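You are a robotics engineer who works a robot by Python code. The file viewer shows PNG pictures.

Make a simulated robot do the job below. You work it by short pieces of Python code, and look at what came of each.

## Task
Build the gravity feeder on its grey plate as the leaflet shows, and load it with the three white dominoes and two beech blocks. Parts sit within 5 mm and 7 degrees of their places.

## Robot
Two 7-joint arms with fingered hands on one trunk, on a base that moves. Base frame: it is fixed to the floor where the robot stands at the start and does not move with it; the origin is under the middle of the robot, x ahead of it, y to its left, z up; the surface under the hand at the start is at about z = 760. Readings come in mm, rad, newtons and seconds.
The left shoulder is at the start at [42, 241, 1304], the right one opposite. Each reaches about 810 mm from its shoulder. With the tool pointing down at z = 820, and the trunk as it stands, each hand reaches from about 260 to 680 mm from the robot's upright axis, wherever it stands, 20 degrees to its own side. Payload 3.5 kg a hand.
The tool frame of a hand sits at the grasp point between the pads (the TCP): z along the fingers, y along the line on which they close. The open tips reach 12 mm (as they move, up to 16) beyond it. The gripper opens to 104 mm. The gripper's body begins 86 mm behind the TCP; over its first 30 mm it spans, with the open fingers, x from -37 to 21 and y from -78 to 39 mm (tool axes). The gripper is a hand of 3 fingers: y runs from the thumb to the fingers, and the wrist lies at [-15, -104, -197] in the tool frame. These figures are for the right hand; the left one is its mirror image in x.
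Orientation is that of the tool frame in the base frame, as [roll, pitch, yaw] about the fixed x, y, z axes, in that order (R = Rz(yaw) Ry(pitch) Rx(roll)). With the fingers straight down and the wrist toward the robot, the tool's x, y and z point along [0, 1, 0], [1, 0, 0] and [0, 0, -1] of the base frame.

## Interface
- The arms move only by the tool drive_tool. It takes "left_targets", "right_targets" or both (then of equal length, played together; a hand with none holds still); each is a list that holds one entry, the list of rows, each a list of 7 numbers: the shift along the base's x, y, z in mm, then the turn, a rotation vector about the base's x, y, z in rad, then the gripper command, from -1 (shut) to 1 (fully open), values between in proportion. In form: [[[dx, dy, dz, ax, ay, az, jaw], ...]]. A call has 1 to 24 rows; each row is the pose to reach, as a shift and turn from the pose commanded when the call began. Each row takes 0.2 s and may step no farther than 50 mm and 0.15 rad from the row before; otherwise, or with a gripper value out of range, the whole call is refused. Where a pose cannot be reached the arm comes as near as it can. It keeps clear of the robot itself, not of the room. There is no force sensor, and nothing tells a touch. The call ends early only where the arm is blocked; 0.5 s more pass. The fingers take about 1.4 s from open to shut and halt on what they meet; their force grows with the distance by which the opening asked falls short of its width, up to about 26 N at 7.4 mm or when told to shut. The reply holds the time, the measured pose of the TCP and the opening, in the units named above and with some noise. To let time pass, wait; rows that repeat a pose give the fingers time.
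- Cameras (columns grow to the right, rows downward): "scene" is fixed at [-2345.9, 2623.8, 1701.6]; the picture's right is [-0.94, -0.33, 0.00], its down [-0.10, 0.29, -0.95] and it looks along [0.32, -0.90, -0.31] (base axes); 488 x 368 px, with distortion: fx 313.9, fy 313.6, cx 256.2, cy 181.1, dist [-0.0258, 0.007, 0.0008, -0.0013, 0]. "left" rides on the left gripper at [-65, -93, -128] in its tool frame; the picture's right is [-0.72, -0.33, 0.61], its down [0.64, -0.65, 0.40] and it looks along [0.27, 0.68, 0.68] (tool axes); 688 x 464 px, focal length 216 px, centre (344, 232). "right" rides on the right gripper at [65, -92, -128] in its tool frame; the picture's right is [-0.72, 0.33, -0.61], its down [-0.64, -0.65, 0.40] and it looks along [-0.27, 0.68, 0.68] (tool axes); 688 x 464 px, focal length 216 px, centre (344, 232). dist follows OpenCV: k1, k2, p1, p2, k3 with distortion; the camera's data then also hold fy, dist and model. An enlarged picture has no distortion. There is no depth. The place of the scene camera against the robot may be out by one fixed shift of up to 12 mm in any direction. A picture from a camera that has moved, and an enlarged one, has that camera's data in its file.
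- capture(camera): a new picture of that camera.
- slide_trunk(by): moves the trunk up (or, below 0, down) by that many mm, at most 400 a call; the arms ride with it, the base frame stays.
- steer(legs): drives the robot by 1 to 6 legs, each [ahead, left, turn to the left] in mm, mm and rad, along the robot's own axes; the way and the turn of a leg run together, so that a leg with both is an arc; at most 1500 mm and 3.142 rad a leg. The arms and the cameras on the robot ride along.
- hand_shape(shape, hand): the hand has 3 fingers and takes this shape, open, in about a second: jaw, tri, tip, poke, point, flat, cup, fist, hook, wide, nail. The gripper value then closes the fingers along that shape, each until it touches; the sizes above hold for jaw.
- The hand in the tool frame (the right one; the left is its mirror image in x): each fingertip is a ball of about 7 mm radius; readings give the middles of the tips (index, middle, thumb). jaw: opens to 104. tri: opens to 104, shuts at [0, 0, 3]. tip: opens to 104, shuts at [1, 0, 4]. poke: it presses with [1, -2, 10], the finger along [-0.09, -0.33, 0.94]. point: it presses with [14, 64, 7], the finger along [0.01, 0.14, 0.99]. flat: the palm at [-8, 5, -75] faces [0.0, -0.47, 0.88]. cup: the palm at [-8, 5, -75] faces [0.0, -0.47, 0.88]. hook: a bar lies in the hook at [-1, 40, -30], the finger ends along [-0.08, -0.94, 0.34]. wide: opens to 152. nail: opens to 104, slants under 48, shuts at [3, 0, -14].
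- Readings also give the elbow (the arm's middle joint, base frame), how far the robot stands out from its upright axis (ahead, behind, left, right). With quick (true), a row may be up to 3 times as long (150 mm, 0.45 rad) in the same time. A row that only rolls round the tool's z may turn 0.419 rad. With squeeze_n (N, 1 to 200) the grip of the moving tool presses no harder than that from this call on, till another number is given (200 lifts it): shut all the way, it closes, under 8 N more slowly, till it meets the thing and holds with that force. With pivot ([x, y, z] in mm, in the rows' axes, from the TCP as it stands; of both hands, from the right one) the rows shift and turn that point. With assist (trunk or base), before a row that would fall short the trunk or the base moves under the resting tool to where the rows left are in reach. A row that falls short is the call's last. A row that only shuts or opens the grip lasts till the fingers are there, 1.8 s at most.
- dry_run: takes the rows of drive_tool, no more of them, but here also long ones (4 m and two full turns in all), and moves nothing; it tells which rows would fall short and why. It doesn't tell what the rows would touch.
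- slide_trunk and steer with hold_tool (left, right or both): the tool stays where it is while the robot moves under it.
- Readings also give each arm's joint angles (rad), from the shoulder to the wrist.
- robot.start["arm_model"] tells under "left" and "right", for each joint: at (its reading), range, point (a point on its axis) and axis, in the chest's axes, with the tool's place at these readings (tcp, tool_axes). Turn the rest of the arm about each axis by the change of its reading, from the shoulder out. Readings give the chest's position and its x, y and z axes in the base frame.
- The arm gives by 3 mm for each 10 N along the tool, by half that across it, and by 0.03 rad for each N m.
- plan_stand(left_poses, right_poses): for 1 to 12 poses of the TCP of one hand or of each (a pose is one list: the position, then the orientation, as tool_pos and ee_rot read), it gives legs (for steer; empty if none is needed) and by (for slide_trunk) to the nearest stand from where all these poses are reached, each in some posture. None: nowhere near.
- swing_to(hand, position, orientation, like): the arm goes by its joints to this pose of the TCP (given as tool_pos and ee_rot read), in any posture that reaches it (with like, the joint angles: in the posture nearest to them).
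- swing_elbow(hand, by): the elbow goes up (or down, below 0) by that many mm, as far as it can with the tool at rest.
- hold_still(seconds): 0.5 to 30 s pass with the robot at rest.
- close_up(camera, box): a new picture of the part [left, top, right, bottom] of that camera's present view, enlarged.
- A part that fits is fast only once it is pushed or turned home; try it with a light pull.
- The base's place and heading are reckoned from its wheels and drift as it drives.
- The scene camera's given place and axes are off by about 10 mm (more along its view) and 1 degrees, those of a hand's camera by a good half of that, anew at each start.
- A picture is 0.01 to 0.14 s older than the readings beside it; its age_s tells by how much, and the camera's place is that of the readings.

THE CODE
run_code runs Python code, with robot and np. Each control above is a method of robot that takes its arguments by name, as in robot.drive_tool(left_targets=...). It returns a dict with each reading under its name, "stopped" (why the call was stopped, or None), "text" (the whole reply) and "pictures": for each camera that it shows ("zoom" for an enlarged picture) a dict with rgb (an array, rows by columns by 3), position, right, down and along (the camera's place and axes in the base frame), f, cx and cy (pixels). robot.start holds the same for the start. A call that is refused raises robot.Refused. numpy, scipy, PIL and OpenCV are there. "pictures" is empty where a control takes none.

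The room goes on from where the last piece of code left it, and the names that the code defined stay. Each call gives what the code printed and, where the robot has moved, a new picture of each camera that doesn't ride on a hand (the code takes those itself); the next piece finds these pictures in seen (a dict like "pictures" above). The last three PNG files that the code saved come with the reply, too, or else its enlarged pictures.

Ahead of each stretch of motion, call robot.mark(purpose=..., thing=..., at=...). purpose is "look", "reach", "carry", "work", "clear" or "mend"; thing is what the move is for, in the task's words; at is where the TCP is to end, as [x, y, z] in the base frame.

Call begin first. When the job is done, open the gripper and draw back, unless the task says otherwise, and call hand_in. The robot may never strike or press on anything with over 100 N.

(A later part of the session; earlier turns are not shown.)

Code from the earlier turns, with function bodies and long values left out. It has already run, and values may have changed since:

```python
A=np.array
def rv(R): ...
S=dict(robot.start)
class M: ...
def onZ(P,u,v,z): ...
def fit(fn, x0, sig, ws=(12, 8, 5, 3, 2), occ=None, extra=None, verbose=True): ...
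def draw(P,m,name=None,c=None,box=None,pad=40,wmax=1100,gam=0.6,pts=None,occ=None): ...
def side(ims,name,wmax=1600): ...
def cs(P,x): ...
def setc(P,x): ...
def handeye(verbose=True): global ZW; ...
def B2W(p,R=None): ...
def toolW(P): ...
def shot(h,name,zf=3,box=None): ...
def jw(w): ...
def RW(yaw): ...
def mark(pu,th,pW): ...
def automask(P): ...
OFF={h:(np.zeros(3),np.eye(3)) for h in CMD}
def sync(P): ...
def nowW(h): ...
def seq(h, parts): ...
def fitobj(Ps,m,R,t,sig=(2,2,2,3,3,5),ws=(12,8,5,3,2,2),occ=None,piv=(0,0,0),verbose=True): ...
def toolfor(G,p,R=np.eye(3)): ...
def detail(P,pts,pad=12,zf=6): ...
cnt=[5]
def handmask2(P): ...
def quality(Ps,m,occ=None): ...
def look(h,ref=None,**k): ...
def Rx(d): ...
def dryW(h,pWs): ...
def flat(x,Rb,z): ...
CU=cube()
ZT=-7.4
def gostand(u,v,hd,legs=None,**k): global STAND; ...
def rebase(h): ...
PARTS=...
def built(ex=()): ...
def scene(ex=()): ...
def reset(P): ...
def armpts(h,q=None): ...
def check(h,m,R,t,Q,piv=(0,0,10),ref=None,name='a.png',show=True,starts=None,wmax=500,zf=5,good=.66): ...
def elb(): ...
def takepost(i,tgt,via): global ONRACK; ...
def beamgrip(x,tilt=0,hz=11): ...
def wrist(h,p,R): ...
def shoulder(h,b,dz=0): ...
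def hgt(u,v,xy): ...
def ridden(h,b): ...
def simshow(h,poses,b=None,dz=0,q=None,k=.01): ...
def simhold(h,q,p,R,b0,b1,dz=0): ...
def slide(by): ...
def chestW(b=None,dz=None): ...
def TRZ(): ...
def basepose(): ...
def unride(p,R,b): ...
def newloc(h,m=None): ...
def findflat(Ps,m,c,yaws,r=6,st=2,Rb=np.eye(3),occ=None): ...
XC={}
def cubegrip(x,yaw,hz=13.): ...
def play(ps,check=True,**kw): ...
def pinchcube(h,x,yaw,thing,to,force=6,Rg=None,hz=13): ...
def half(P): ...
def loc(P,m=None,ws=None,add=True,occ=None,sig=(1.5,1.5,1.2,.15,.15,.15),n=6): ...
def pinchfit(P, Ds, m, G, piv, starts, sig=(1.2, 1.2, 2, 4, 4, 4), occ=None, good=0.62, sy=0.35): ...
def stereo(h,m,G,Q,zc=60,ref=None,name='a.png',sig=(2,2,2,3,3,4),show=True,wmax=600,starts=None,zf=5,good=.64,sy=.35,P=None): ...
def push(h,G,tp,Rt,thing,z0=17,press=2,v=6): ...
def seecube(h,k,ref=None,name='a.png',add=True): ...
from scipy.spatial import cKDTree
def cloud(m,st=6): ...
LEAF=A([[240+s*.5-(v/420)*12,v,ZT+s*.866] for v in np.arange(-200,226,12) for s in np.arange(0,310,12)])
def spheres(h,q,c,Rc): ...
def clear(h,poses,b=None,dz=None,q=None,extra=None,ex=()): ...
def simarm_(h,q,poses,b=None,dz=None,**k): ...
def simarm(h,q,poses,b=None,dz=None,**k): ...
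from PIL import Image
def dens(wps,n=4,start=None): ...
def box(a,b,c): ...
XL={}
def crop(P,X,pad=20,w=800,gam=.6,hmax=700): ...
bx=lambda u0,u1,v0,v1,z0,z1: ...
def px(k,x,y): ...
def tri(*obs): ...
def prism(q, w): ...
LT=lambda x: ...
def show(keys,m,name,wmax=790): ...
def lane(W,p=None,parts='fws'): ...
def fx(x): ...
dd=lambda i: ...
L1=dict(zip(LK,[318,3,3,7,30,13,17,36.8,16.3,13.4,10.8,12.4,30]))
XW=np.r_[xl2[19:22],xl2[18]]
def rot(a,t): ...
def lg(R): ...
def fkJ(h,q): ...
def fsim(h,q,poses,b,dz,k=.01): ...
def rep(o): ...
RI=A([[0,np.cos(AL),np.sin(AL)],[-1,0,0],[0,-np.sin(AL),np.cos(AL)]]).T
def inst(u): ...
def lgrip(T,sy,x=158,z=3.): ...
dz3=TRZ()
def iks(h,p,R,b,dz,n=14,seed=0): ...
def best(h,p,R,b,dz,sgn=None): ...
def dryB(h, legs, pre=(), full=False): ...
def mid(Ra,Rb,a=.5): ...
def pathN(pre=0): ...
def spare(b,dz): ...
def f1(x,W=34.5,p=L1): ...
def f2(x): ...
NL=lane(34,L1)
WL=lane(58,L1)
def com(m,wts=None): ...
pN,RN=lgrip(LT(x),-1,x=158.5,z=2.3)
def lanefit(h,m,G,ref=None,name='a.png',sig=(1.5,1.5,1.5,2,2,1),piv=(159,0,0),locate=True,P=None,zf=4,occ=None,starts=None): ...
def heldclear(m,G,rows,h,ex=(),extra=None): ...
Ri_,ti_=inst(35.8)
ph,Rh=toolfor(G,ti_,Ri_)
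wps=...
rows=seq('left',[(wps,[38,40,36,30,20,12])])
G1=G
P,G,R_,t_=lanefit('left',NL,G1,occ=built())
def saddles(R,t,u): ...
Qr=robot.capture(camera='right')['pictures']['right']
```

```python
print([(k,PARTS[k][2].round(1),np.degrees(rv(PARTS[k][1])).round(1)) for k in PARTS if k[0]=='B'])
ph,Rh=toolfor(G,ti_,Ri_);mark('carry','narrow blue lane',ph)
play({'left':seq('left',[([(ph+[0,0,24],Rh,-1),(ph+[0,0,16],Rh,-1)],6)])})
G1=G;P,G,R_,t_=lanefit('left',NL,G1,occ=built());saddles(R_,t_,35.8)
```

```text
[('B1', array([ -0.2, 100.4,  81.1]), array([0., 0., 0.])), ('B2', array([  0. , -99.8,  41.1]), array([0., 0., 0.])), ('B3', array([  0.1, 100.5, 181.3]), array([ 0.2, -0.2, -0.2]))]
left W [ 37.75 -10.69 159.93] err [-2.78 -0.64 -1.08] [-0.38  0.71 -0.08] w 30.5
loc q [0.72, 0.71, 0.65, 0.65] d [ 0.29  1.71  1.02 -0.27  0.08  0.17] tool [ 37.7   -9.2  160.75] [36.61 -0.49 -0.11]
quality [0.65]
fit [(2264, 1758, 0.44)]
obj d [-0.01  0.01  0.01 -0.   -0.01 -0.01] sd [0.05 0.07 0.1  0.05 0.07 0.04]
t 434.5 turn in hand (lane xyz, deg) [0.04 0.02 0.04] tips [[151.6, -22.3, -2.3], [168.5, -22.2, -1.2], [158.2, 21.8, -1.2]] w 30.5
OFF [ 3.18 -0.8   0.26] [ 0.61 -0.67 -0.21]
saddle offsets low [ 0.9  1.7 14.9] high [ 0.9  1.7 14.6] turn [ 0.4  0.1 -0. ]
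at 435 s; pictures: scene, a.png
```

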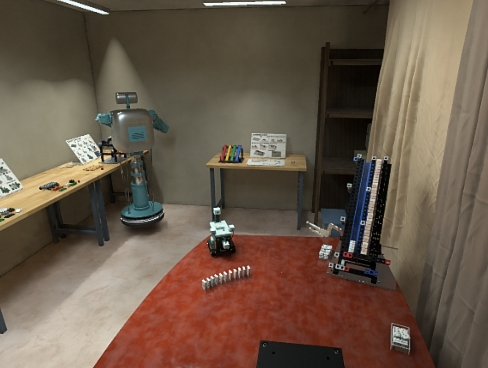

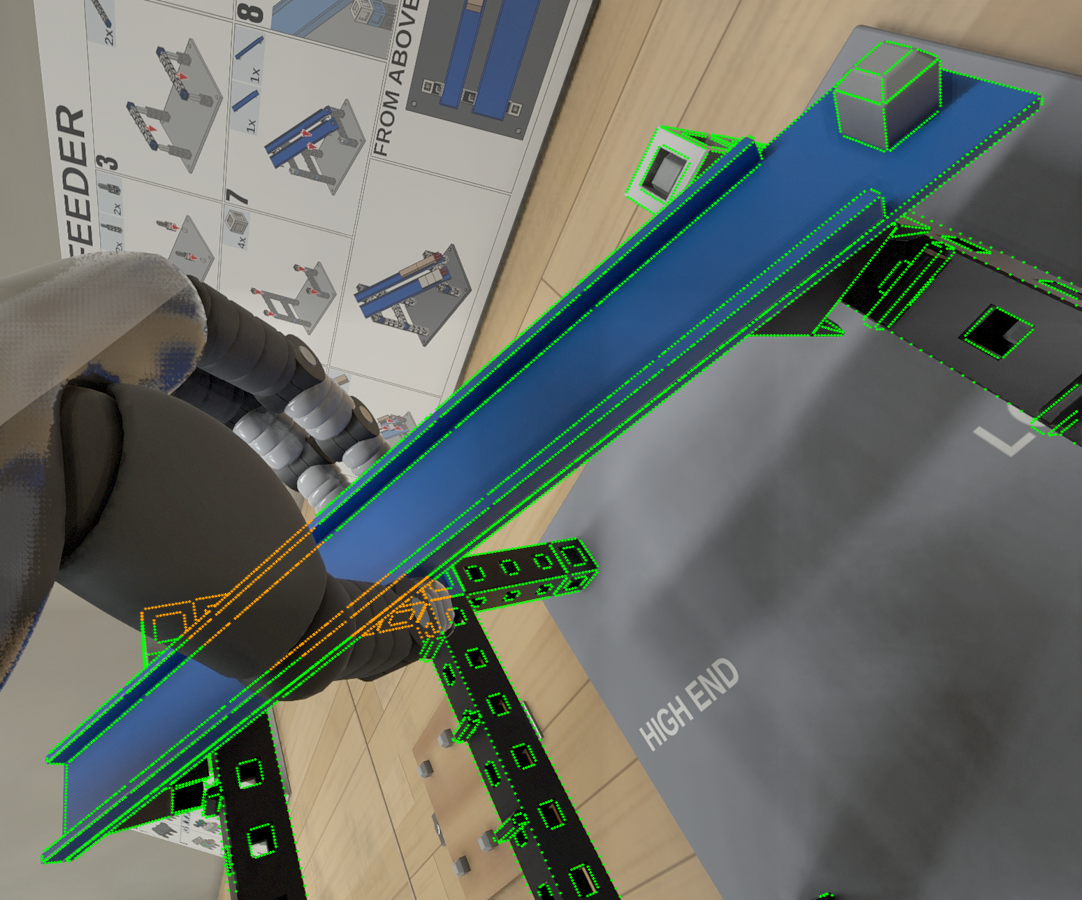

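```python
ph,Rh=toolfor(G,ti_,Ri_);mark('work','narrow blue lane',ph)
play({'left':seq('left',[([(ph+[0,0,13],Rh,-1)],3),([(ph+[0,0,-1.2],Rh,-1)],4)])})
G1=G;P,G,R_,t_=lanefit('left',NL,G1,occ=built());saddles(R_,t_,35.8)
```

```text
left W [ 36.02 -14.09 145.53] err [-3.07 -2.37  0.55] [-0.35  0.52 -0.32] w 30.6
loc q [0.73, 0.66, 0.63, 0.63] d [ 0.81  2.15  0.78 -0.11  0.03  0.11] tool [ 37.01 -11.04 145.63] [36.79 -1.17 -0.35]
quality [0.65]
fit [(2201, 1725, 0.39)]
obj d [-0.01  0.02  0.02 -0.01  0.01 -0.01] sd [0.06 0.07 0.12 0.05 0.08 0.05]
t 436.1 turn in hand (lane xyz, deg) [0.48 0.33 0.12] tips [[151.3, -22.3, -2.3], [168.3, -22.2, -1.1], [157.8, 22.1, -0.4]] w 30.6
OFF [ 2.8  -0.82 -0.65] [ 0.46 -0.5  -0.02]
saddle offsets low [ 0.5 -0.3  0.3] high [ 0.2  0.1 -0.6] turn [0.2 0.2 0.1]
at 436 s; pictures: scene, a.png
```

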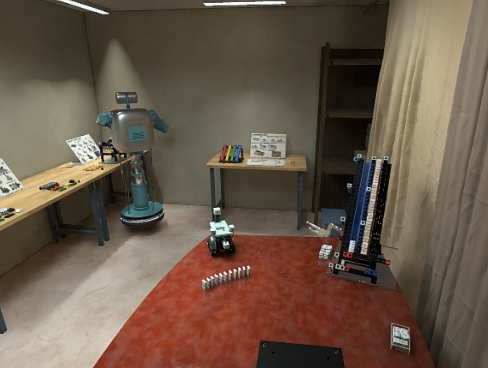

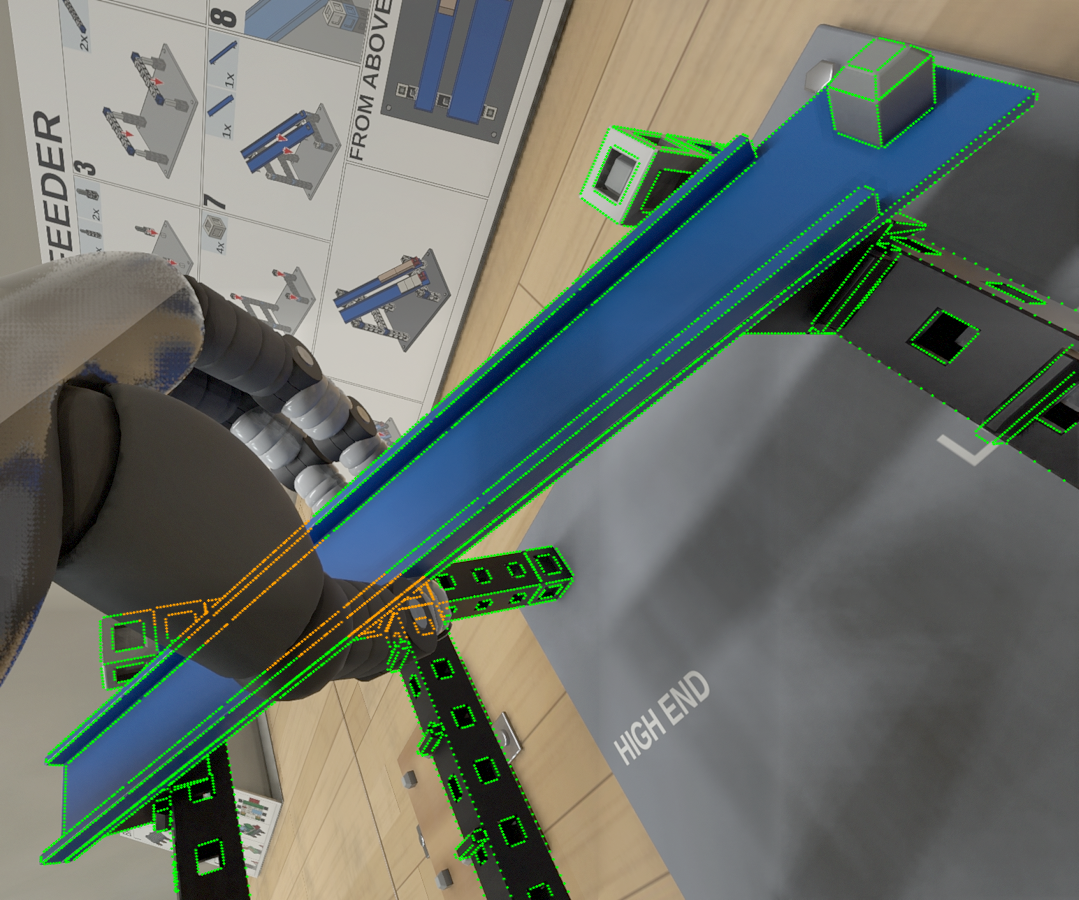

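```python
PARTS['NL']=(NL,*inst(36.0));GNf=G
pWd,RWd=lgrip(LT(XW),1,x=161.5,z=2.3);pWi,RWi=lgrip(inst(-35.8),1,x=161.5,z=2.3)
pathW=[(pWd+[0,0,75],RWd),(pWd,RWd),(pWd+[0,0,70],RWd),(A([90,-380,170]),RW(-115)),(A([20,-220,230]),mid(RW(-165),RWi,.4)),(pWi+[0,-40,90],RWi),(pWi+[0,0,30],RWi),(pWi,RWi)]
pre=[(ph-Rh[:,2]*50,Rh),(A([40,-120,240]),RW(-30))]
for b in ([-372,80,-90],[-372,30,-90],[-372,30,-75],[-372,-20,-75],[-372,-50,-60],[-372,-100,-60]):
    b=A(b,float);print(b,'pick',best('left',pWd,RWd,b,dz3)[:75],'\n    place',best('left',pWi,RWi,b,dz3)[:75],'\n    right hand',ridden('right',b)[0].round(0))
    for t in (0,8,16): print('     ',t,dryB('left',[(b,dz3,pathW+[(pWi,Rx(t)@RWi)])],pre)[:130])
```

```text
[-372.   80.  -90.] pick d=551 | mg 0.67 e[-35, -142, 284] q[0.6, 0.3, 0.7, 0.9, 0.3, -1.0, -0.9]| m 
    place d=335 | mg 0.40 e[171, 23, 509] q[0.7, 1.6, -1.6, 2.1, 2.1, -1.1, -1.3]| mg 
    right hand [-511. -335.  202.]
      0 every row is in reach
      8 every row is in reach
      16 every row is in reach
[-372.   30.  -90.] pick d=518 | mg 0.69 e[-31, -132, 252] q[0.4, 0.3, 0.6, 1.2, 0.5, -1.1, -0.8]| m 
    place d=314 | mg 0.31 e[171, -21, 536] q[0.4, 1.7, -1.4, 2.2, 2.1, -0.9, -1.4]| m 
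    right hand [-511. -385.  202.]
      0 every row is in reach
      8 every row is in reach
      16 every row is in reach
[-372.   30.  -75.] pick d=559 | mg 0.63 e[-6, -124, 293] q[0.7, 0.2, 0.2, 0.8, 0.5, -0.9, -0.8]| mg 
    place d=339 | mg 0.42 e[158, 98, 428] q[0.0, 1.3, -0.6, 2.1, 1.8, -1.4, -1.1]| mg 
    right hand [-399. -407.  202.]
      0 every row is in reach
      8 every row is in reach
      16 every row is in reach
[-372.  -20.  -75.] pick d=524 | mg 0.67 e[-9, -119, 259] q[0.5, 0.3, 0.2, 1.1, 0.6, -1.0, -0.7]| mg 
    place d=316 | mg 0.32 e[161, 74, 464] q[-0.6, 1.4, -0.2, 2.2, 1.8, -1.3, -1.2]| m 
    right hand [-399. -457.  202.]
      0 every row is in reach
      8 every row is in reach
      16 every row is in reach
[-372.  -50.  -60.] pick d=552 | mg 0.66 e[17, -112, 295] q[0.7, 0.3, -0.4, 0.9, 0.8, -0.9, -0.6]| m 
    place d=338 | mg 0.41 e[142, 104, 430] q[0.7, 1.3, -1.3, 2.1, 1.8, -1.5, -1.2]| m 
    right hand [-285. -479.  202.]
      0 every row is in reach
      8 every row is in reach
      16 every row is in reach
[-372. -100.  -60.] pick d=519 | mg 0.76 e[19, -105, 270] q[0.5, 0.4, -0.3, 1.1, 0.8, -0.9, -0.6]| m 
    place d=317 | mg 0.32 e[112, 117, 418] q[-0.2, 1.3, -0.5, 2.2, 1.7, -1.6, -1.2]|  
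    right hand [-285. -529.  202.]
      0 every row is in reach
      8 every row is in reach
      16 every row is in reach
at 436 s; pictures: scene
```

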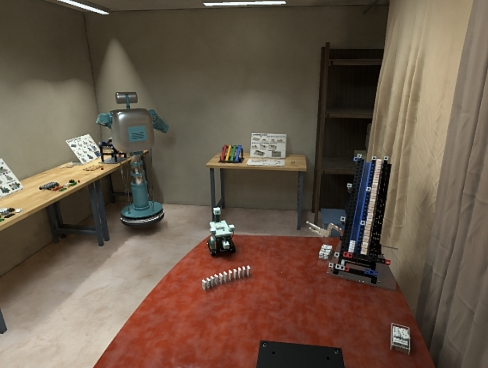

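```python
b6=A([-372,35,-85.]);hold=(A([115,-240,190]),RW(-62))
wps=[(ph-Rh[:,2]*40,Rh,jw(50)),(A([70,-120,215]),mid(Rh,hold[1],.45),jw(64)),(*hold,jw(78))]
print(dryW('left',[(w[0],w[1]) for w in wps]))
q=clear('left',dens(wps)[2:]);print(clear.best)
bb=basepose();c,Rc=chestW()
for a in np.linspace(0,1,6):
    b=bb+(b6-bb)*a;o=fsim('left',q,[hold],b,dz3);q=o[-1][0];print(b.round(0),rep(o[-1:]),round(np.linalg.norm(wrist('left',*hold)-shoulder('left',b,dz3))))
q=clear('left',pathW[:2],b6,dz3,q);print(clear.best)
print(ridden('right',b6)[0],dryB('left',[(b6,dz3,[hold]+pathW+[(pWi,Rx(12)@RWi)])],[(w[0],w[1]) for w in wps]))
```

```text
every row is in reach
left {} err 0.1 margin 0.09
{'build': (64, 'thumb'), 'leaflet': (216, 'knuckle'), 'wall': (272, 'knuckle'), 'back': (315, 'knuckle'), 'bench': (200, 'thumb')}
[-373.  195.  -44.] err 0/0 mg 0.53(j1) elbow [ 48. 134. 432.] q [ 1.4  0.1 -1.5  0.9  0.9 -0.9  0.6] 547
[-372.  163.  -53.] err 0/0 mg 0.90(j1) elbow [102. 137. 411.] q [ 1.2  0.5 -1.3  1.4  0.8 -1.   0.8] 486
[-372.  131.  -61.] err 0/0 mg 0.81(j3) elbow [134. 133. 401.] q [ 1.1  0.8 -1.2  1.7  0.7 -1.1  0.9] 427
[-372.   99.  -69.] err 0/0 mg 0.55(j3) elbow [158. 126. 420.] q [ 0.9  1.1 -1.   2.   0.7 -1.1  1. ] 371
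[-372.   67.  -77.] err 0/0 mg 0.34(j3) elbow [174. 104. 486.] q [ 0.6  1.5 -1.   2.2  0.6 -0.9  1.3] 322
[-372.   35.  -85.] err 0/0 mg 0.19(j3) elbow [166.  46. 577.] q [ 0.5  1.9 -1.2  2.3  0.3 -0.7  1.7] 284
left {} err 0.0 margin 0.24
{'build': (164, 'thumb'), 'leaflet': (206, 'fore'), 'wall': (45, 'knuckle'), 'back': (239, 'upper'), 'bench': (67, 'thumb')}
[-474.25 -390.41  202.13] every row is in reach
at 436 s; pictures: scene
```

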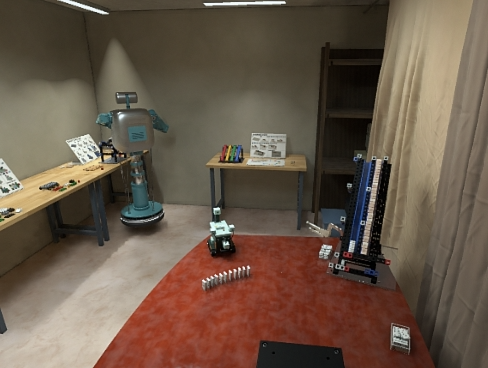

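```python
hold=(A([118,-250,178]),RW(-62));wps[-1]=(*hold,jw(78))
mark('clear','narrow blue lane',wps[0][0])
play({'left':seq('left',[('jaw',jw(50)),([wps[0]],14)])})
P=look('left');D=detail(P,NL.T(*inst(36)).h.reshape(-1,3),zf=4,pad=10);handmask2(D)
R_,t_=fitobj([D],NL,*inst(36),sig=(1,1,1,1,1,1),ws=(6,4,3,2),occ=built(('NL',)),piv=(159,0,0));saddles(R_,t_,35.8);PARTS['NL']=(NL,R_,t_)
draw(D,built(),'a.png',wmax=1000,box=[0,0,9999,9999])
mark('reach','wide blue lane',pWd)
play({'left':seq('left',[(wps[1:],[30,36])])})
gostand(*b6,hold_tool='left');elb();print(S['left_joint angles'],S['time_s'])
rebase('left');P=newloc('left')
Image.fromarray(P['rgb']).resize((1376,928)).save('b.png')
```

```text
left W [ 34.24 -37.3  175.53] err [-3.96 -1.95 -1.81] [-0.15  0.61 -0.05] w 48.7
loc q [0.7, 0.7, 0.69, 0.69] d [-0.06  1.72  1.27 -0.15  0.01  0.12] tool [ 34.46 -34.96 176.38] [36.8  -0.98 -0.08]
OFF [ 4.28 -0.37  0.96] [ 0.33 -0.43 -0.13]
fit [(2006, 1578, 0.53)]
obj d [ 0.05 -0.01 -0.22 -0.15  0.37  0.16] sd [0.08 0.08 0.15 0.07 0.1  0.07]
saddle offsets low [-0.  -0.2  0. ] high [ 0.3 -0.  -0.5] turn [ 0.4  0.1 -0.1]
left W [ 119.45 -249.38  176.33] err [-3.01  1.31 -2.63] [ 0.38  0.29 -0.59] w 77.7
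stand [-369.05   38.14  -83.92] err [array([-1.51, 12.31, -2.63]), array([-0.22, -3.46, -3.19])] [459.0, 240.0, 605.0, 507.0]
elbows L [169.  87. 517.] R [-776. -213.  331.]
[1.346, 1.803, -1.883, 2.288, 0.461, -0.827, 1.398] 447.7
loc q [0.61, 0.49, 0.4, 0.17] d [ 9.51 -9.3  -0.11 -0.   -0.02 -0.47] tool [ 132.94 -249.27  176.99] [  0.45  -0.07 -61.95]
stand [-357.78   32.1   -84.41]
OFF [-0.01 -0.09  0.1 ] [-0.    0.05 -0.  ]
at 448 s; pictures: scene, a.png, b.png
```

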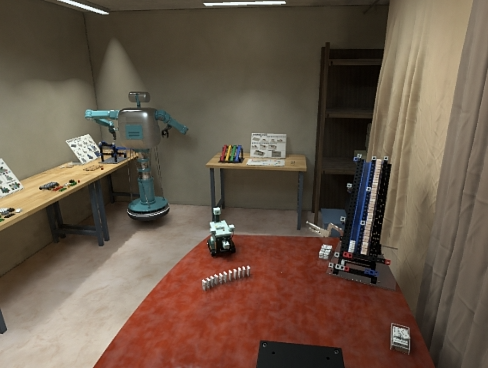

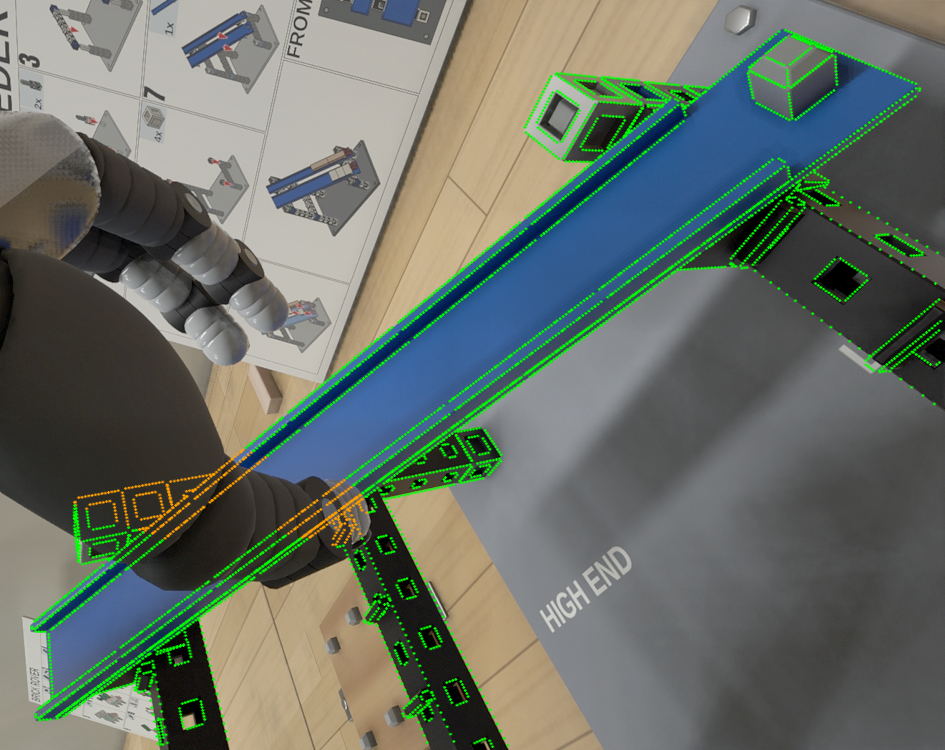

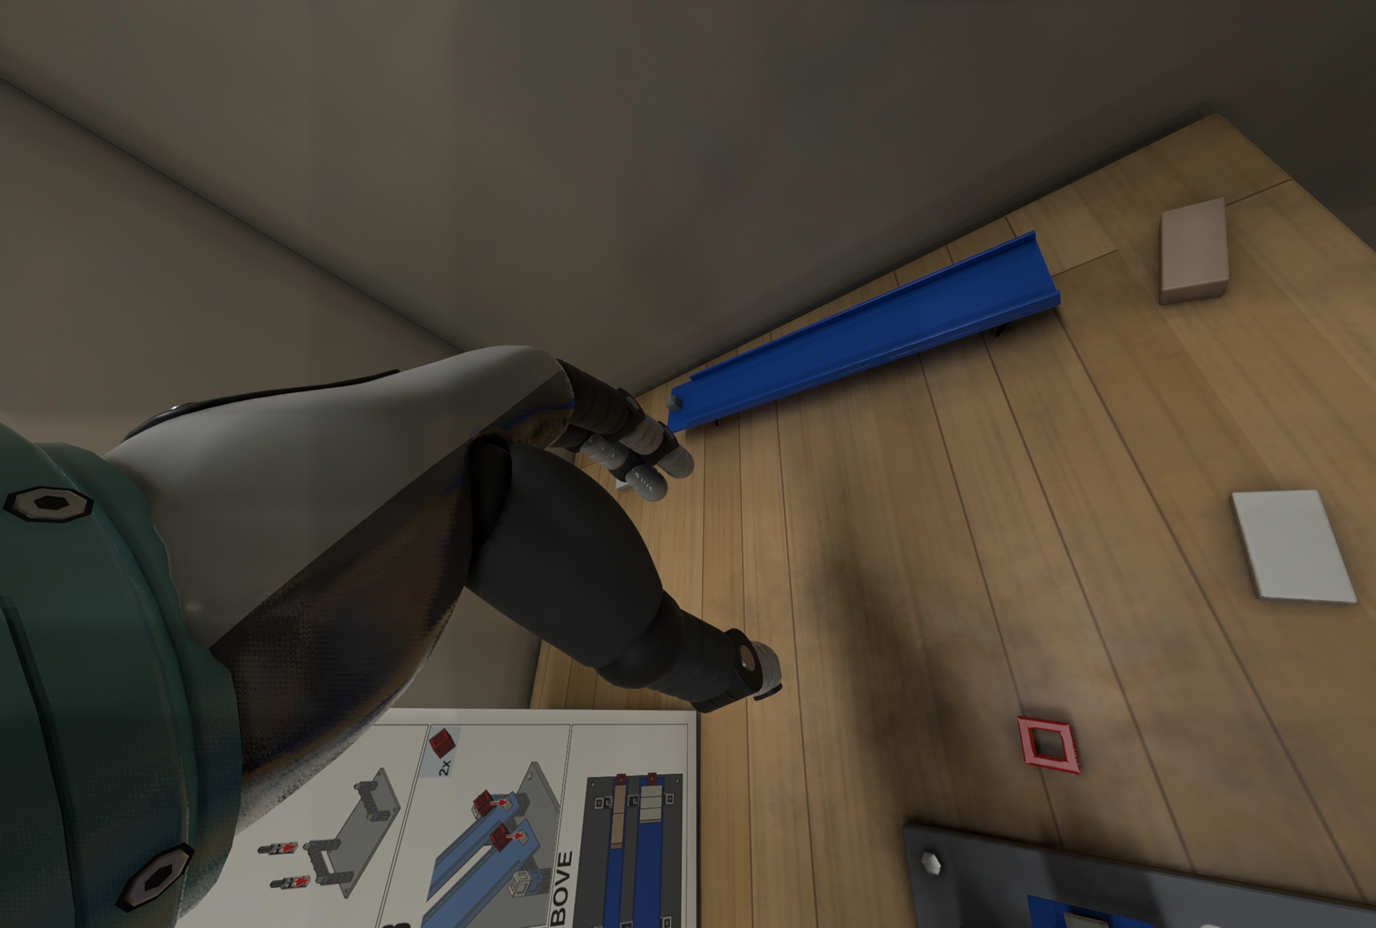

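```python
PW0=P;automask(P)
m=scene()+WL.T(*LT(XW))+CU.T(*flat(XC['R2'],np.eye(3),ZT))
draw(P,m,'a.png',wmax=1500,box=[900,150,2064,1392])
s=P['rgb'].shape[1]/1376
for nm,pts,z in (('dom',[(1232,492),(1319,490),(1356,601),(1260,597)],7.5),('bee',[(1161,210),(1225,198),(1229,279),(1162,289)],15)):
    X=A([onZ(P,p[0]*s,p[1]*s,ZT+z) for p in pts]).reshape(-1,3);print(nm,X.round(1).tolist(),np.linalg.norm(X-np.roll(X,1,0),axis=1),X.mean(0))
```

```text
dom [[-50.3, -296.4, 0.1], [-74.2, -291.6, 0.1], [-64.8, -244.9, 0.1], [-40.9, -248.4, 0.1]] [48.91 24.37 47.64 24.13] [ -57.55 -270.3     0.1 ]
bee [[-85.1, -474.8, 7.6], [-107.7, -464.3, 7.6], [-89.3, -409.5, 7.6], [-66.4, -417.8, 7.6]] [60.04 24.97 57.75 24.33] [ -87.13 -441.6     7.6 ]
at 448 s; pictures: a.png
```

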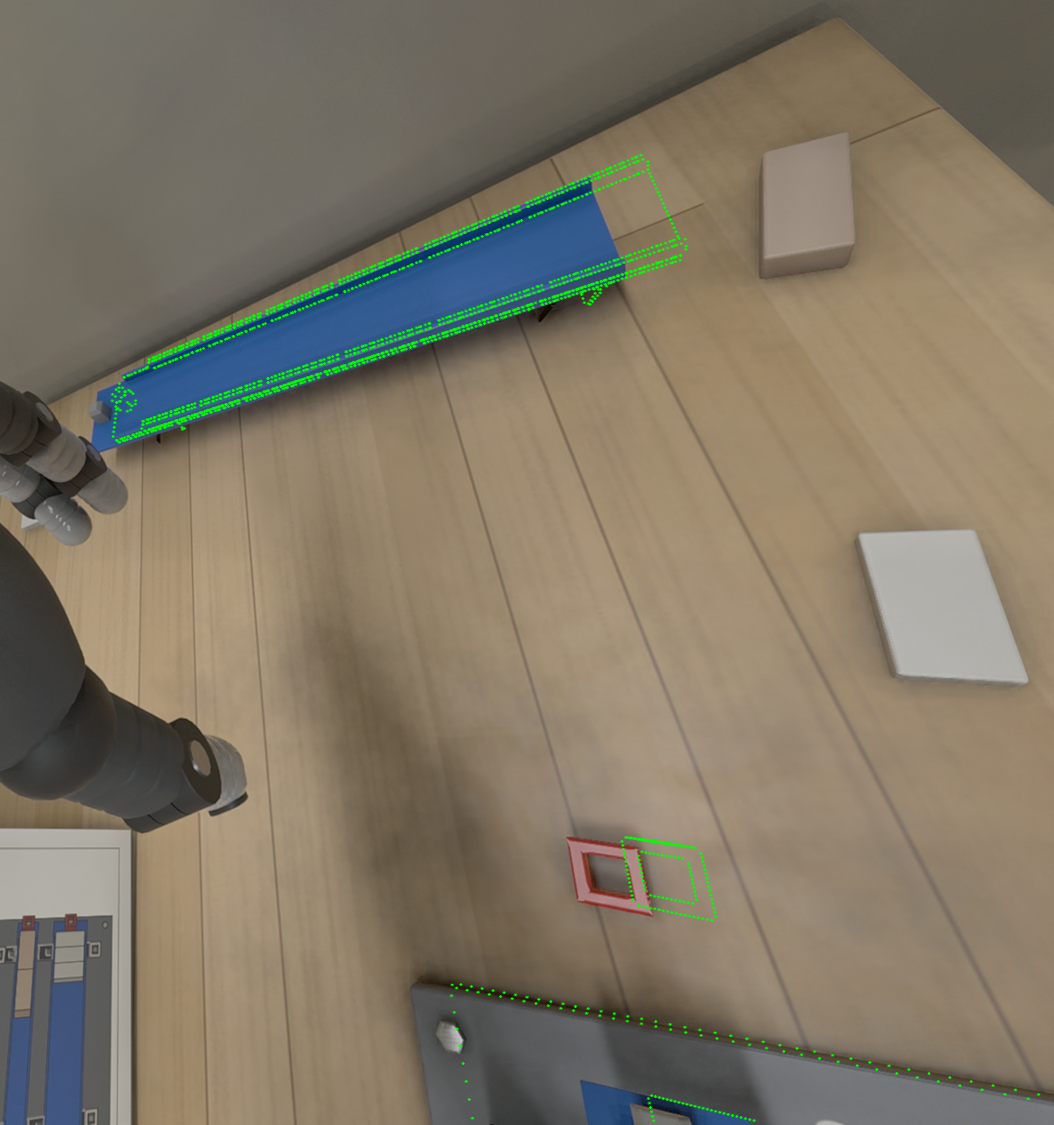

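```python
res=[]
H=half(P)
for du in(-15,-17.5,-20):
  for dv in(-2,1,4):
    x,sd=fit(lambda x:[(H,m,cs(H,x))],[du,dv,0,0,0,.2],[5,5,1,.15,.15,.7],ws=(7,4,2.5,2),verbose=False)
    R_,t_=H['R'],H['t'];H['R'],H['t']=cs(H,x);res.append((round(quality([H],m),2),x));H['R'],H['t']=R_,t_
res.sort(key=lambda e:-e[0]);print(res[:4])
x,sd=fit(lambda x:[(P,m,cs(P,x))],res[0][1],[3,3,1,.15,.15,.5],ws=(4,3,2));setc(P,x);print(x,sd);P.update(sp=.5,sr=.1)
handeye(False);print(basepose());sync(P);print(toolW(P)[0],nowW('left')[0])
draw(P,m,'a.png',wmax=1500,box=[900,150,2064,1392])
for nm,pts,z in (('dom',[(1232,492),(1319,490),(1356,601),(1260,597)],7.5),('bee',[(1161,210),(1225,198),(1229,279),(1162,289)],15)):
    X=A([onZ(P,p[0]*s,p[1]*s,ZT+z) for p in pts]).reshape(-1,3);print(nm,X.round(1).tolist(),np.linalg.norm(X-np.roll(X,1,0),axis=1),X.mean(0))
```

```text
[(0.71, array([-16.16,  -1.57,  -0.27,   0.16,   0.07,  -0.9 ])), (0.71, array([-16.19,  -0.72,   0.16,   0.11,   0.05,  -0.87])), (0.71, array([-16.2 ,  -1.52,  -0.26,   0.16,   0.06,  -0.89])), (0.7, array([-16.33,  -0.71,   0.21,   0.11,   0.03,  -0.85]))]
fit [(1452, 1076, 0.26)]
[-15.45  -1.55  -0.28   0.19   0.16  -0.96] [0.31 0.38 0.24 0.07 0.05 0.03]
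[-369.66   37.52  -85.37]
OFF [-0.02 -0.07  0.78] [-0.14 -0.15 -0.  ]
[ 116.07 -252.03  176.55] [ 116.07 -252.03  176.55]
dom [[-68.1, -295.4, 0.1], [-91.9, -290.2, 0.1], [-81.8, -243.7, 0.1], [-58.0, -247.6, 0.1]] [48.82 24.36 47.57 24.14] [ -74.92 -269.24    0.1 ]
bee [[-105.6, -472.6, 7.6], [-128.0, -461.8, 7.6], [-108.8, -407.6, 7.6], [-86.1, -416.1, 7.6]] [59.76 24.91 57.51 24.29] [-107.1  -439.52    7.6 ]
at 448 s; pictures: a.png
```

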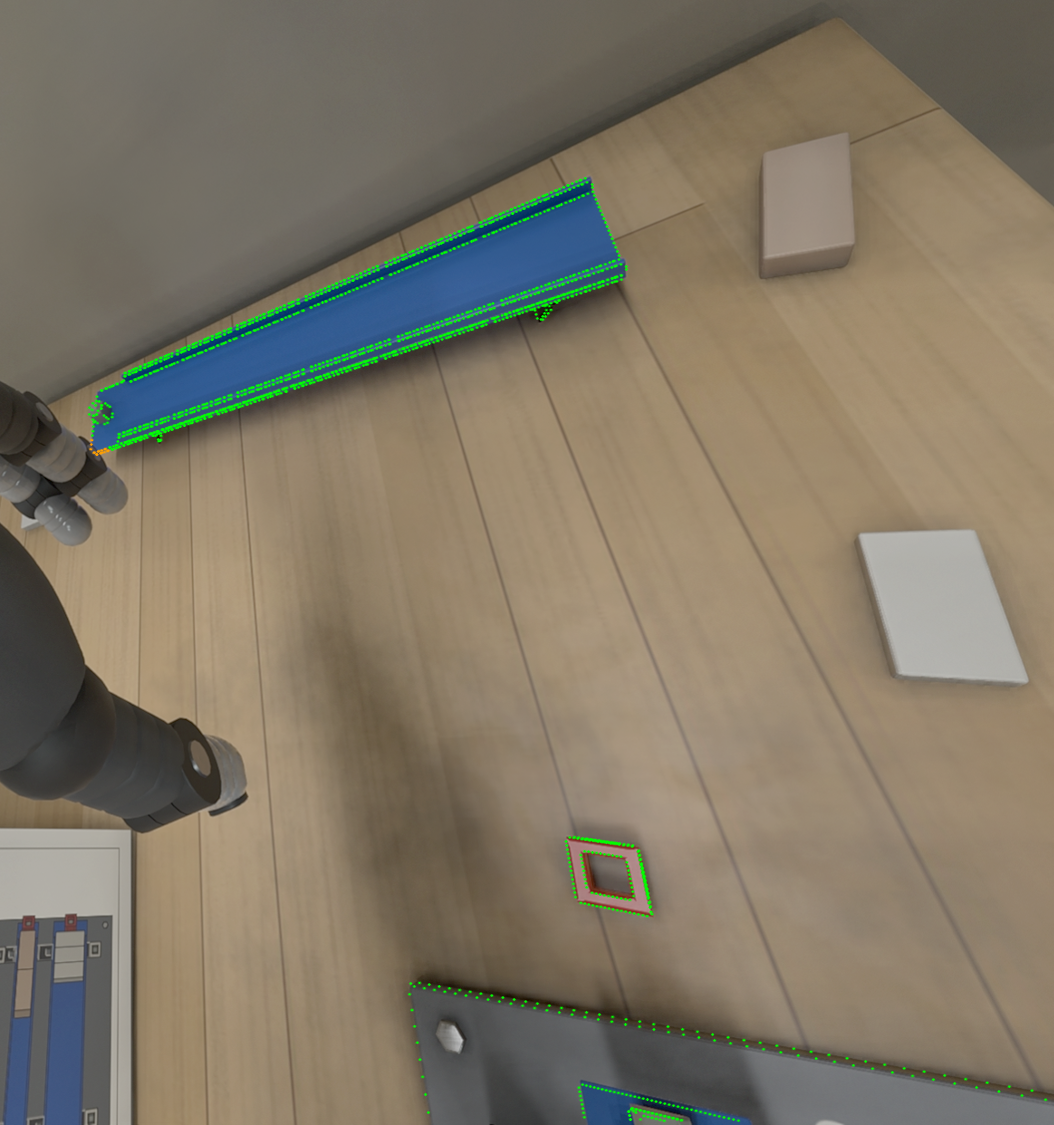

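```python
ims=[]
for nm,x0 in (('D2',[-74.9,-269.2,78,48,24,7.5]),('E2',[-107.1,-439.5,70.8,60,24,15])):
    f=lambda x:box(*x[3:]).T(*flat(x,np.eye(3),ZT))
    D=detail(P,f(x0).h.reshape(-1,3),zf=5,pad=14)
    x,sd=fit(lambda x:[(D,f(x),None)],x0,[3,3,4,3,2,3],ws=(12,8,5,3,2));print(x,sd);XL[nm]=x[:3]
    ims.append(draw(D,f(x),box=[0,0,9999,9999],wmax=500))
side(ims,'b.png')
pWd,RWd=lgrip(LT(XW),1,x=161,z=2.3)
wps=[(pWd+[0,35,75],mid(RW(-62),RWd,.85),jw(76)),(pWd+[0,0,35],RWd,jw(76)),(pWd+[0,0,12],RWd,jw(74))]
clear('left',dens(wps));print(clear.best)
mark('reach','wide blue lane',pWd)
play({'left':seq('left',[(wps,[38,22,10])])});elb();print(S['left_joint angles'],S['left_fingertips'])
cnt[0]+=1;P=shot('left','L'+str(cnt[0]));sync(P)
D=detail(P,WL.T(*LT(XW)).h.reshape(-1,3),zf=4,pad=12);handmask2(D)
res=[]
for dv in(-3,-1.5,0,1.5,3):
    x,sd=fit(lambda x:[(D,WL.T(*LT(x)),None)],XW+[0,dv,0,0],[3,3,1,1.5],ws=(10,6,4,3,2),verbose=False);res.append((quality([D],WL.T(*LT(x))),x));print(res[-1])
XW1=max(res,key=lambda e:e[0])[1];draw(D,WL.T(*LT(XW1)),'a.png',wmax=1300)
```

```text
fit [(290, 290, 0.11)]
[ -77.12 -270.94   78.54   49.86   24.94    0.02] [0.03 0.04 0.07 0.07 0.04 0.12]
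fit [(170, 153, 0.25)]
[-107.5  -440.1    70.98   59.83   24.25   13.47] [0.09 0.16 0.15 0.21 0.09 0.22]
left {} err 0.0 margin 0.28
{'build': (159, 'thumb'), 'leaflet': (214, 'fore'), 'wall': (45, 'knuckle'), 'back': (237, 'upper'), 'bench': (80, 'thumb')}
left W [ 113.39 -460.01   39.7 ] err [ 0.4  -0.34 -0.18] [-0.2  -0.04 -0.38] w 74.9
elbows L [ 120. -149.  428.] R [-782. -202.  332.]
[1.23, 0.965, -1.96, 1.108, 1.693, -0.164, -0.007] [[-6.5, 44.7, 3.6], [11.9, 45.2, 4.5], [-0.1, -45.4, 3.3]]
OFF [-0.37 -0.35  0.33] [ 0.03 -0.05  0.19]
(0.3501087206799761, array([ 273.34, -470.93,  176.43,   25.53]))
(0.5118702278280194, array([ 273.43, -471.1 ,  176.22,   25.65]))
(0.5617993406446194, array([ 273.68, -471.01,  176.18,   26.01]))
(0.31941648073890877, array([ 273.79, -468.04,  176.21,   25.9 ]))
(0.17179980174386475, array([ 274.33, -466.31,  176.16,   26.54]))
at 450 s; pictures: scene, b.png, a.png
```

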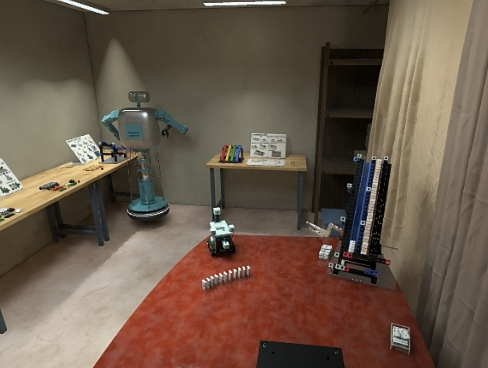

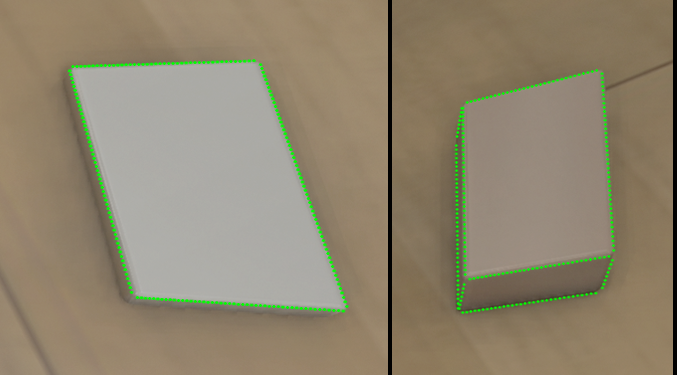

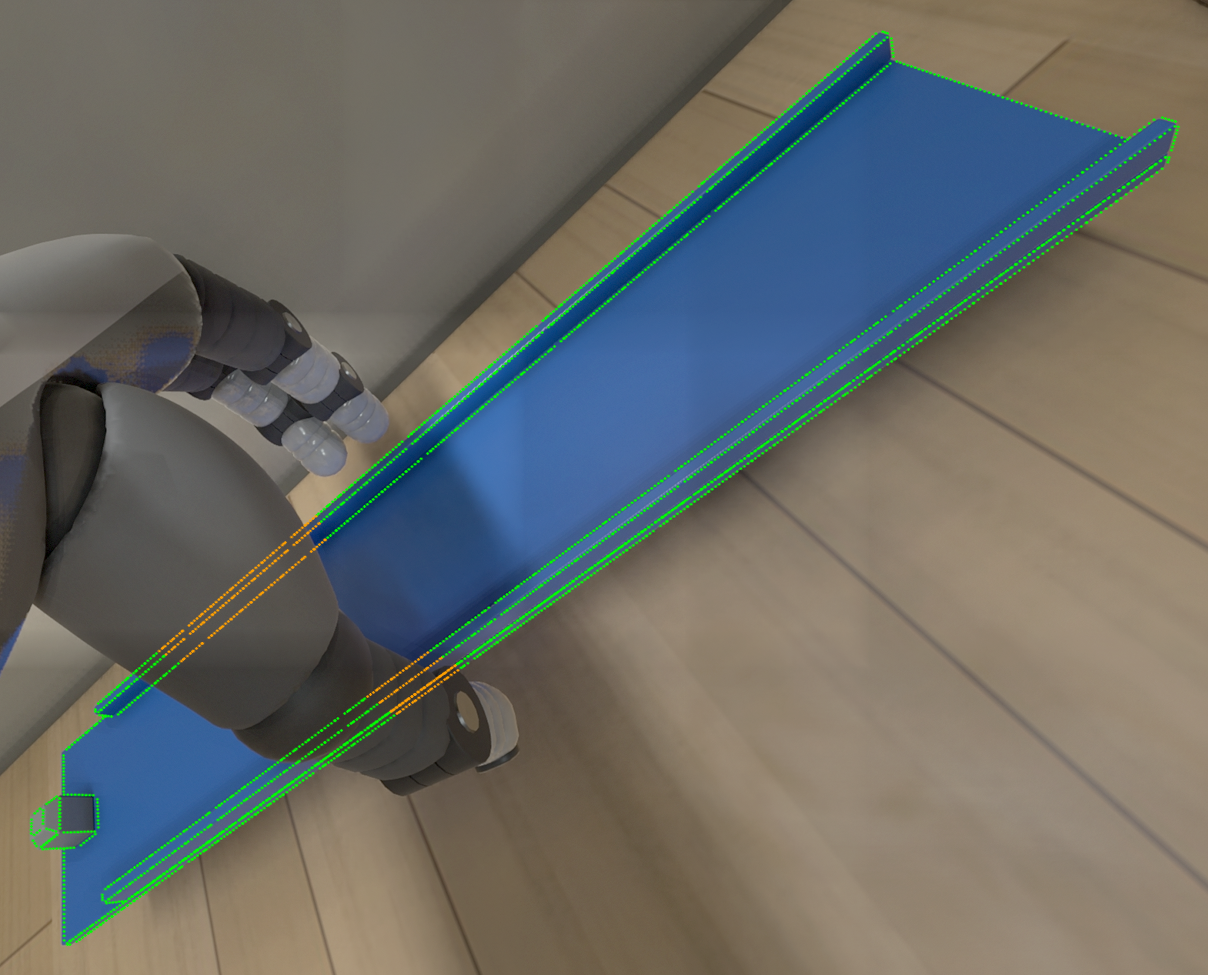

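```python
XL['D2']=A([-74.9,-269.2,78.5])
pWd,RWd=lgrip(LT(XW1),1,x=161,z=2.3);Rl,tl=LT(XW1);GW=(RWd.T@Rl,RWd.T@(tl-pWd))
Ri_,ti_=inst(-35.8);ph,Rh=toolfor(GW,ti_,Ri_)
def carryW(ph,Rh): return [(A([95,-390,165]),RW(-118),-1),(A([30,-250,235]),mid(RW(-160),Rh,.35),-1),(ph+[0,-50,100],Rh,-1),(ph+[0,-5,60],Rh,-1),(ph+[0,0,33],Rh,-1)]
print(dryW('left',[(pWd,RWd),(pWd+[0,15,65],RWd)]+[(w[0],w[1]) for w in carryW(ph,Rh)]+[(ph,Rh),(ph,Rx(10)@Rh)]))
play({'left':seq('left',[([(pWd+[0,0,4],RWd,jw(72)),(pWd,RWd,jw(69))],[6,4]),('jaw',-1)])},squeeze_n=8);print(S['time_s'],S['left_fingertips'])
assert 50<S['left_gripper_width']<61
mark('carry','wide blue lane',ph)
play({'left':seq('left',[([(pWd+[0,0,16],RWd,-1),(pWd+[0,15,65],RWd,-1)],[8,20])])})
P,G,R_,t_=lanefit('left',WL,GW,locate=False);print(S['left_joint angles']);elb()
```

```text
every row is in reach
left W [ 113.   -461.46   28.3 ] err [ 0.64 -0.81 -0.34] [-0.33 -0.13 -0.28] w 53.2
452.5 [[-5.5, 33.2, 3.8], [11.0, 34.2, 3.1], [0.3, -34.9, 3.1]]
left W [ 111.56 -444.95   92.6 ] err [-1.14  0.28 -1.04] [ 0.05  0.12 -0.22] w 52.9
quality [0.58]
fit [(2266, 1617, 0.5)]
obj d [ 0.    0.   -0.01  0.01  0.    0.  ] sd [0.13 0.05 0.07 0.09 0.04 0.03]
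t 454.1 turn in hand (lane xyz, deg) [0.11 0.01 0.51] tips [[164.7, 33.7, -1.0], [147.8, 33.7, -1.3], [158.3, -34.4, -0.2]] w 52.9
OFF [ 0.68 -0.19  1.12] [-0.04  0.06  0.08]
[1.398, 1.117, -2.014, 1.365, 1.321, -0.267, 0.36]
elbows L [ 143. -121.  461.] R [-782. -202.  332.]
at 454 s; pictures: scene, a.png
```

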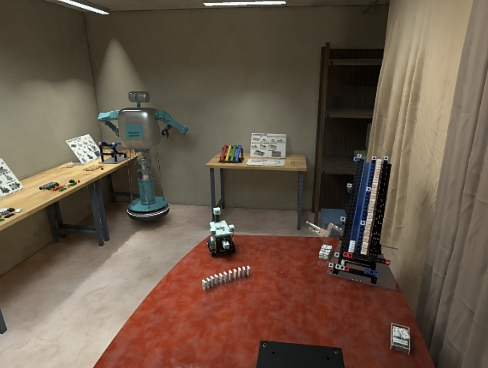

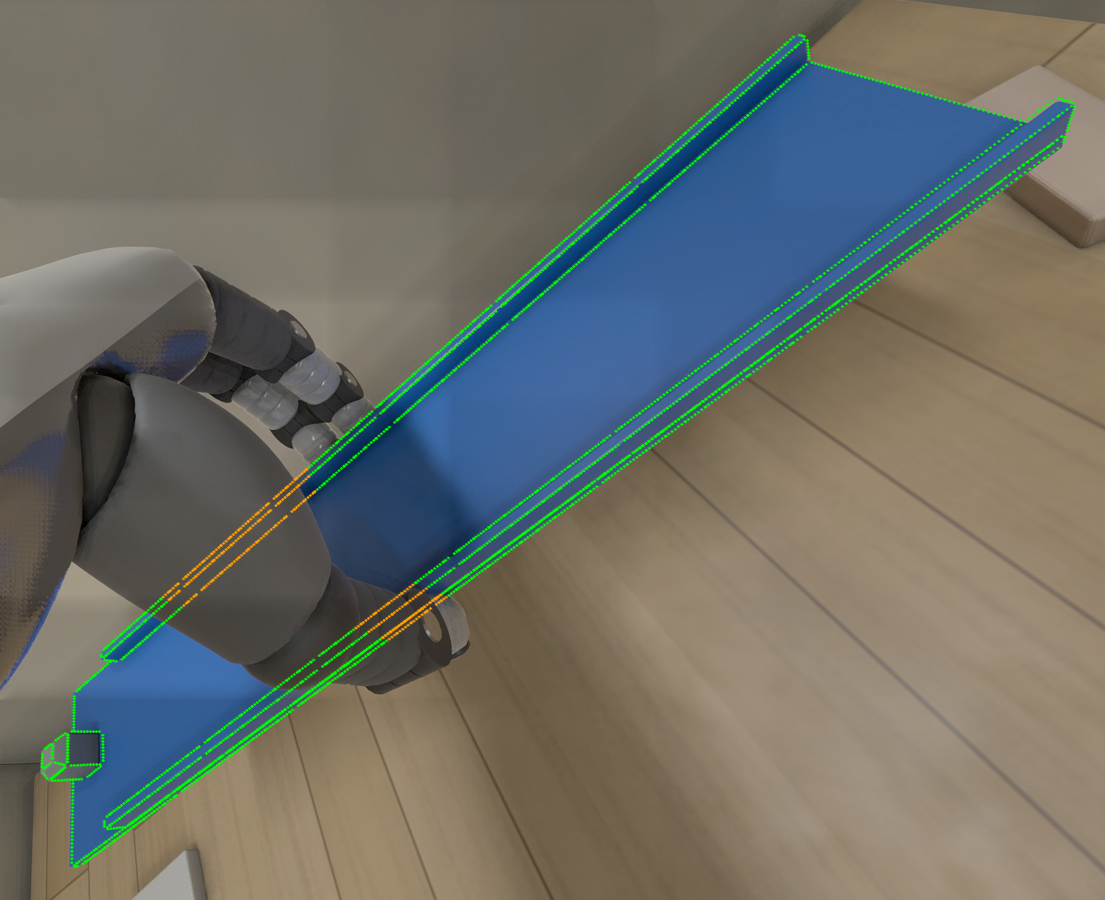

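```python
ph,Rh=toolfor(G,ti_,Ri_);wps=carryW(ph,Rh)
wps[0]=(A([95,-375,160]),RW(-115),-1)
rows=seq('left',[(wps,[32,36,32,24,12])]);print(len(rows));o=heldclear(WL,G,rows,'left');print(o[:,2].round(0))
clear('left',dens(wps));print(clear.best)
clear('left',dens(wps)+[(ph,Rh)]);print(clear.best)
print(dryW('left',[(w[0],w[1]) for w in wps]+[(ph,Rh)]))
print([round(np.linalg.norm(wrist('left',w[0],w[1])-shoulder('left',basepose(),TRZ()))) for w in wps])
```

```text
23
held vs build [253, 220, 191, 168, 150, 135, 125, 121, 123, 123, 122, 117, 108, 101, 94, 88, 80, 69, 51, 36, 27, 21, 16] leaflet 224 wall 84 bench 74
[ 84.  89.  94.  99. 101. 104. 110. 117. 126. 138. 152. 178. 211. 245. 279. 314. 350. 380. 397. 415. 421. 423. 424.]
left {} err 0.0 margin 0.20
{'build': (56, 'thumb'), 'leaflet': (226, 'fore'), 'wall': (77, 'knuckle'), 'back': (237, 'upper'), 'bench': (150, 'thumb')}
left {'build': (29, 'thumb')} err 0.0 margin 0.20
{'build': (29, 'thumb'), 'leaflet': (226, 'fore'), 'wall': (77, 'knuckle'), 'back': (237, 'upper'), 'bench': (150, 'thumb')}
every row is in reach
[432, 400, 294, 286, 299]
at 454 s; pictures: scene
```

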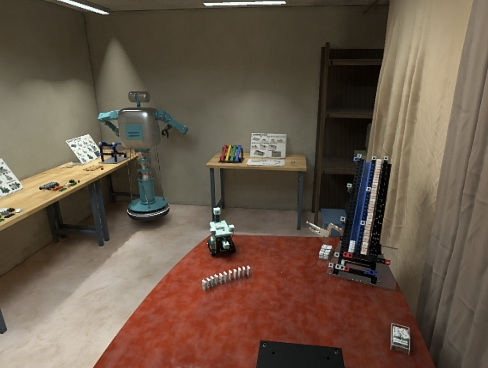

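```python
mark('carry','wide blue lane',ph)
play({'left':seq('left',[(wps,[32,36,32,24,12])])});print(S['left_joint angles']);elb()
G1=G;P,G,R_,t_=lanefit('left',WL,G1,occ=built());saddles(R_,t_,-35.8)
Image.fromarray(P['rgb']).resize((1376,928)).save('b.png')
```

```text
left W [-35.28 -10.61 181.6 ] err [0.29 0.61 0.56] [-0.04  0.03 -0.1 ] w 52.9
[1.311, 1.742, -2.028, 2.271, 1.981, -1.218, -1.232]
elbows L [173.  57. 507.] R [-782. -203.  328.]
loc q [0.74, 0.74, 0.73, 0.73] d [ 0.72  2.27 -0.59 -0.03  0.15  0.34] tool [-35.53  -8.98 181.11] [  0.49 -54.05 171.42]
quality [0.54]
fit [(2267, 1562, 0.7)]
obj d [ 0.07 -0.17 -0.14  0.12 -0.17 -0.18] sd [0.05 0.14 0.07 0.05 0.07 0.07]
t 459.1 turn in hand (lane xyz, deg) [-0.12  0.47 -0.2 ] tips [[165.2, 33.8, -0.7], [148.3, 33.8, -1.1], [159.0, -34.3, -0.1]] w 52.9
OFF [ 0.37 -2.12 -0.06] [ 0.01 -0.11 -0.24]
saddle offsets low [ 0.7  0.8 34.5] high [ 0.9  1.8 32.8] turn [ 0.2  0.5 -0. ]
at 459 s; pictures: scene, a.png, b.png
```

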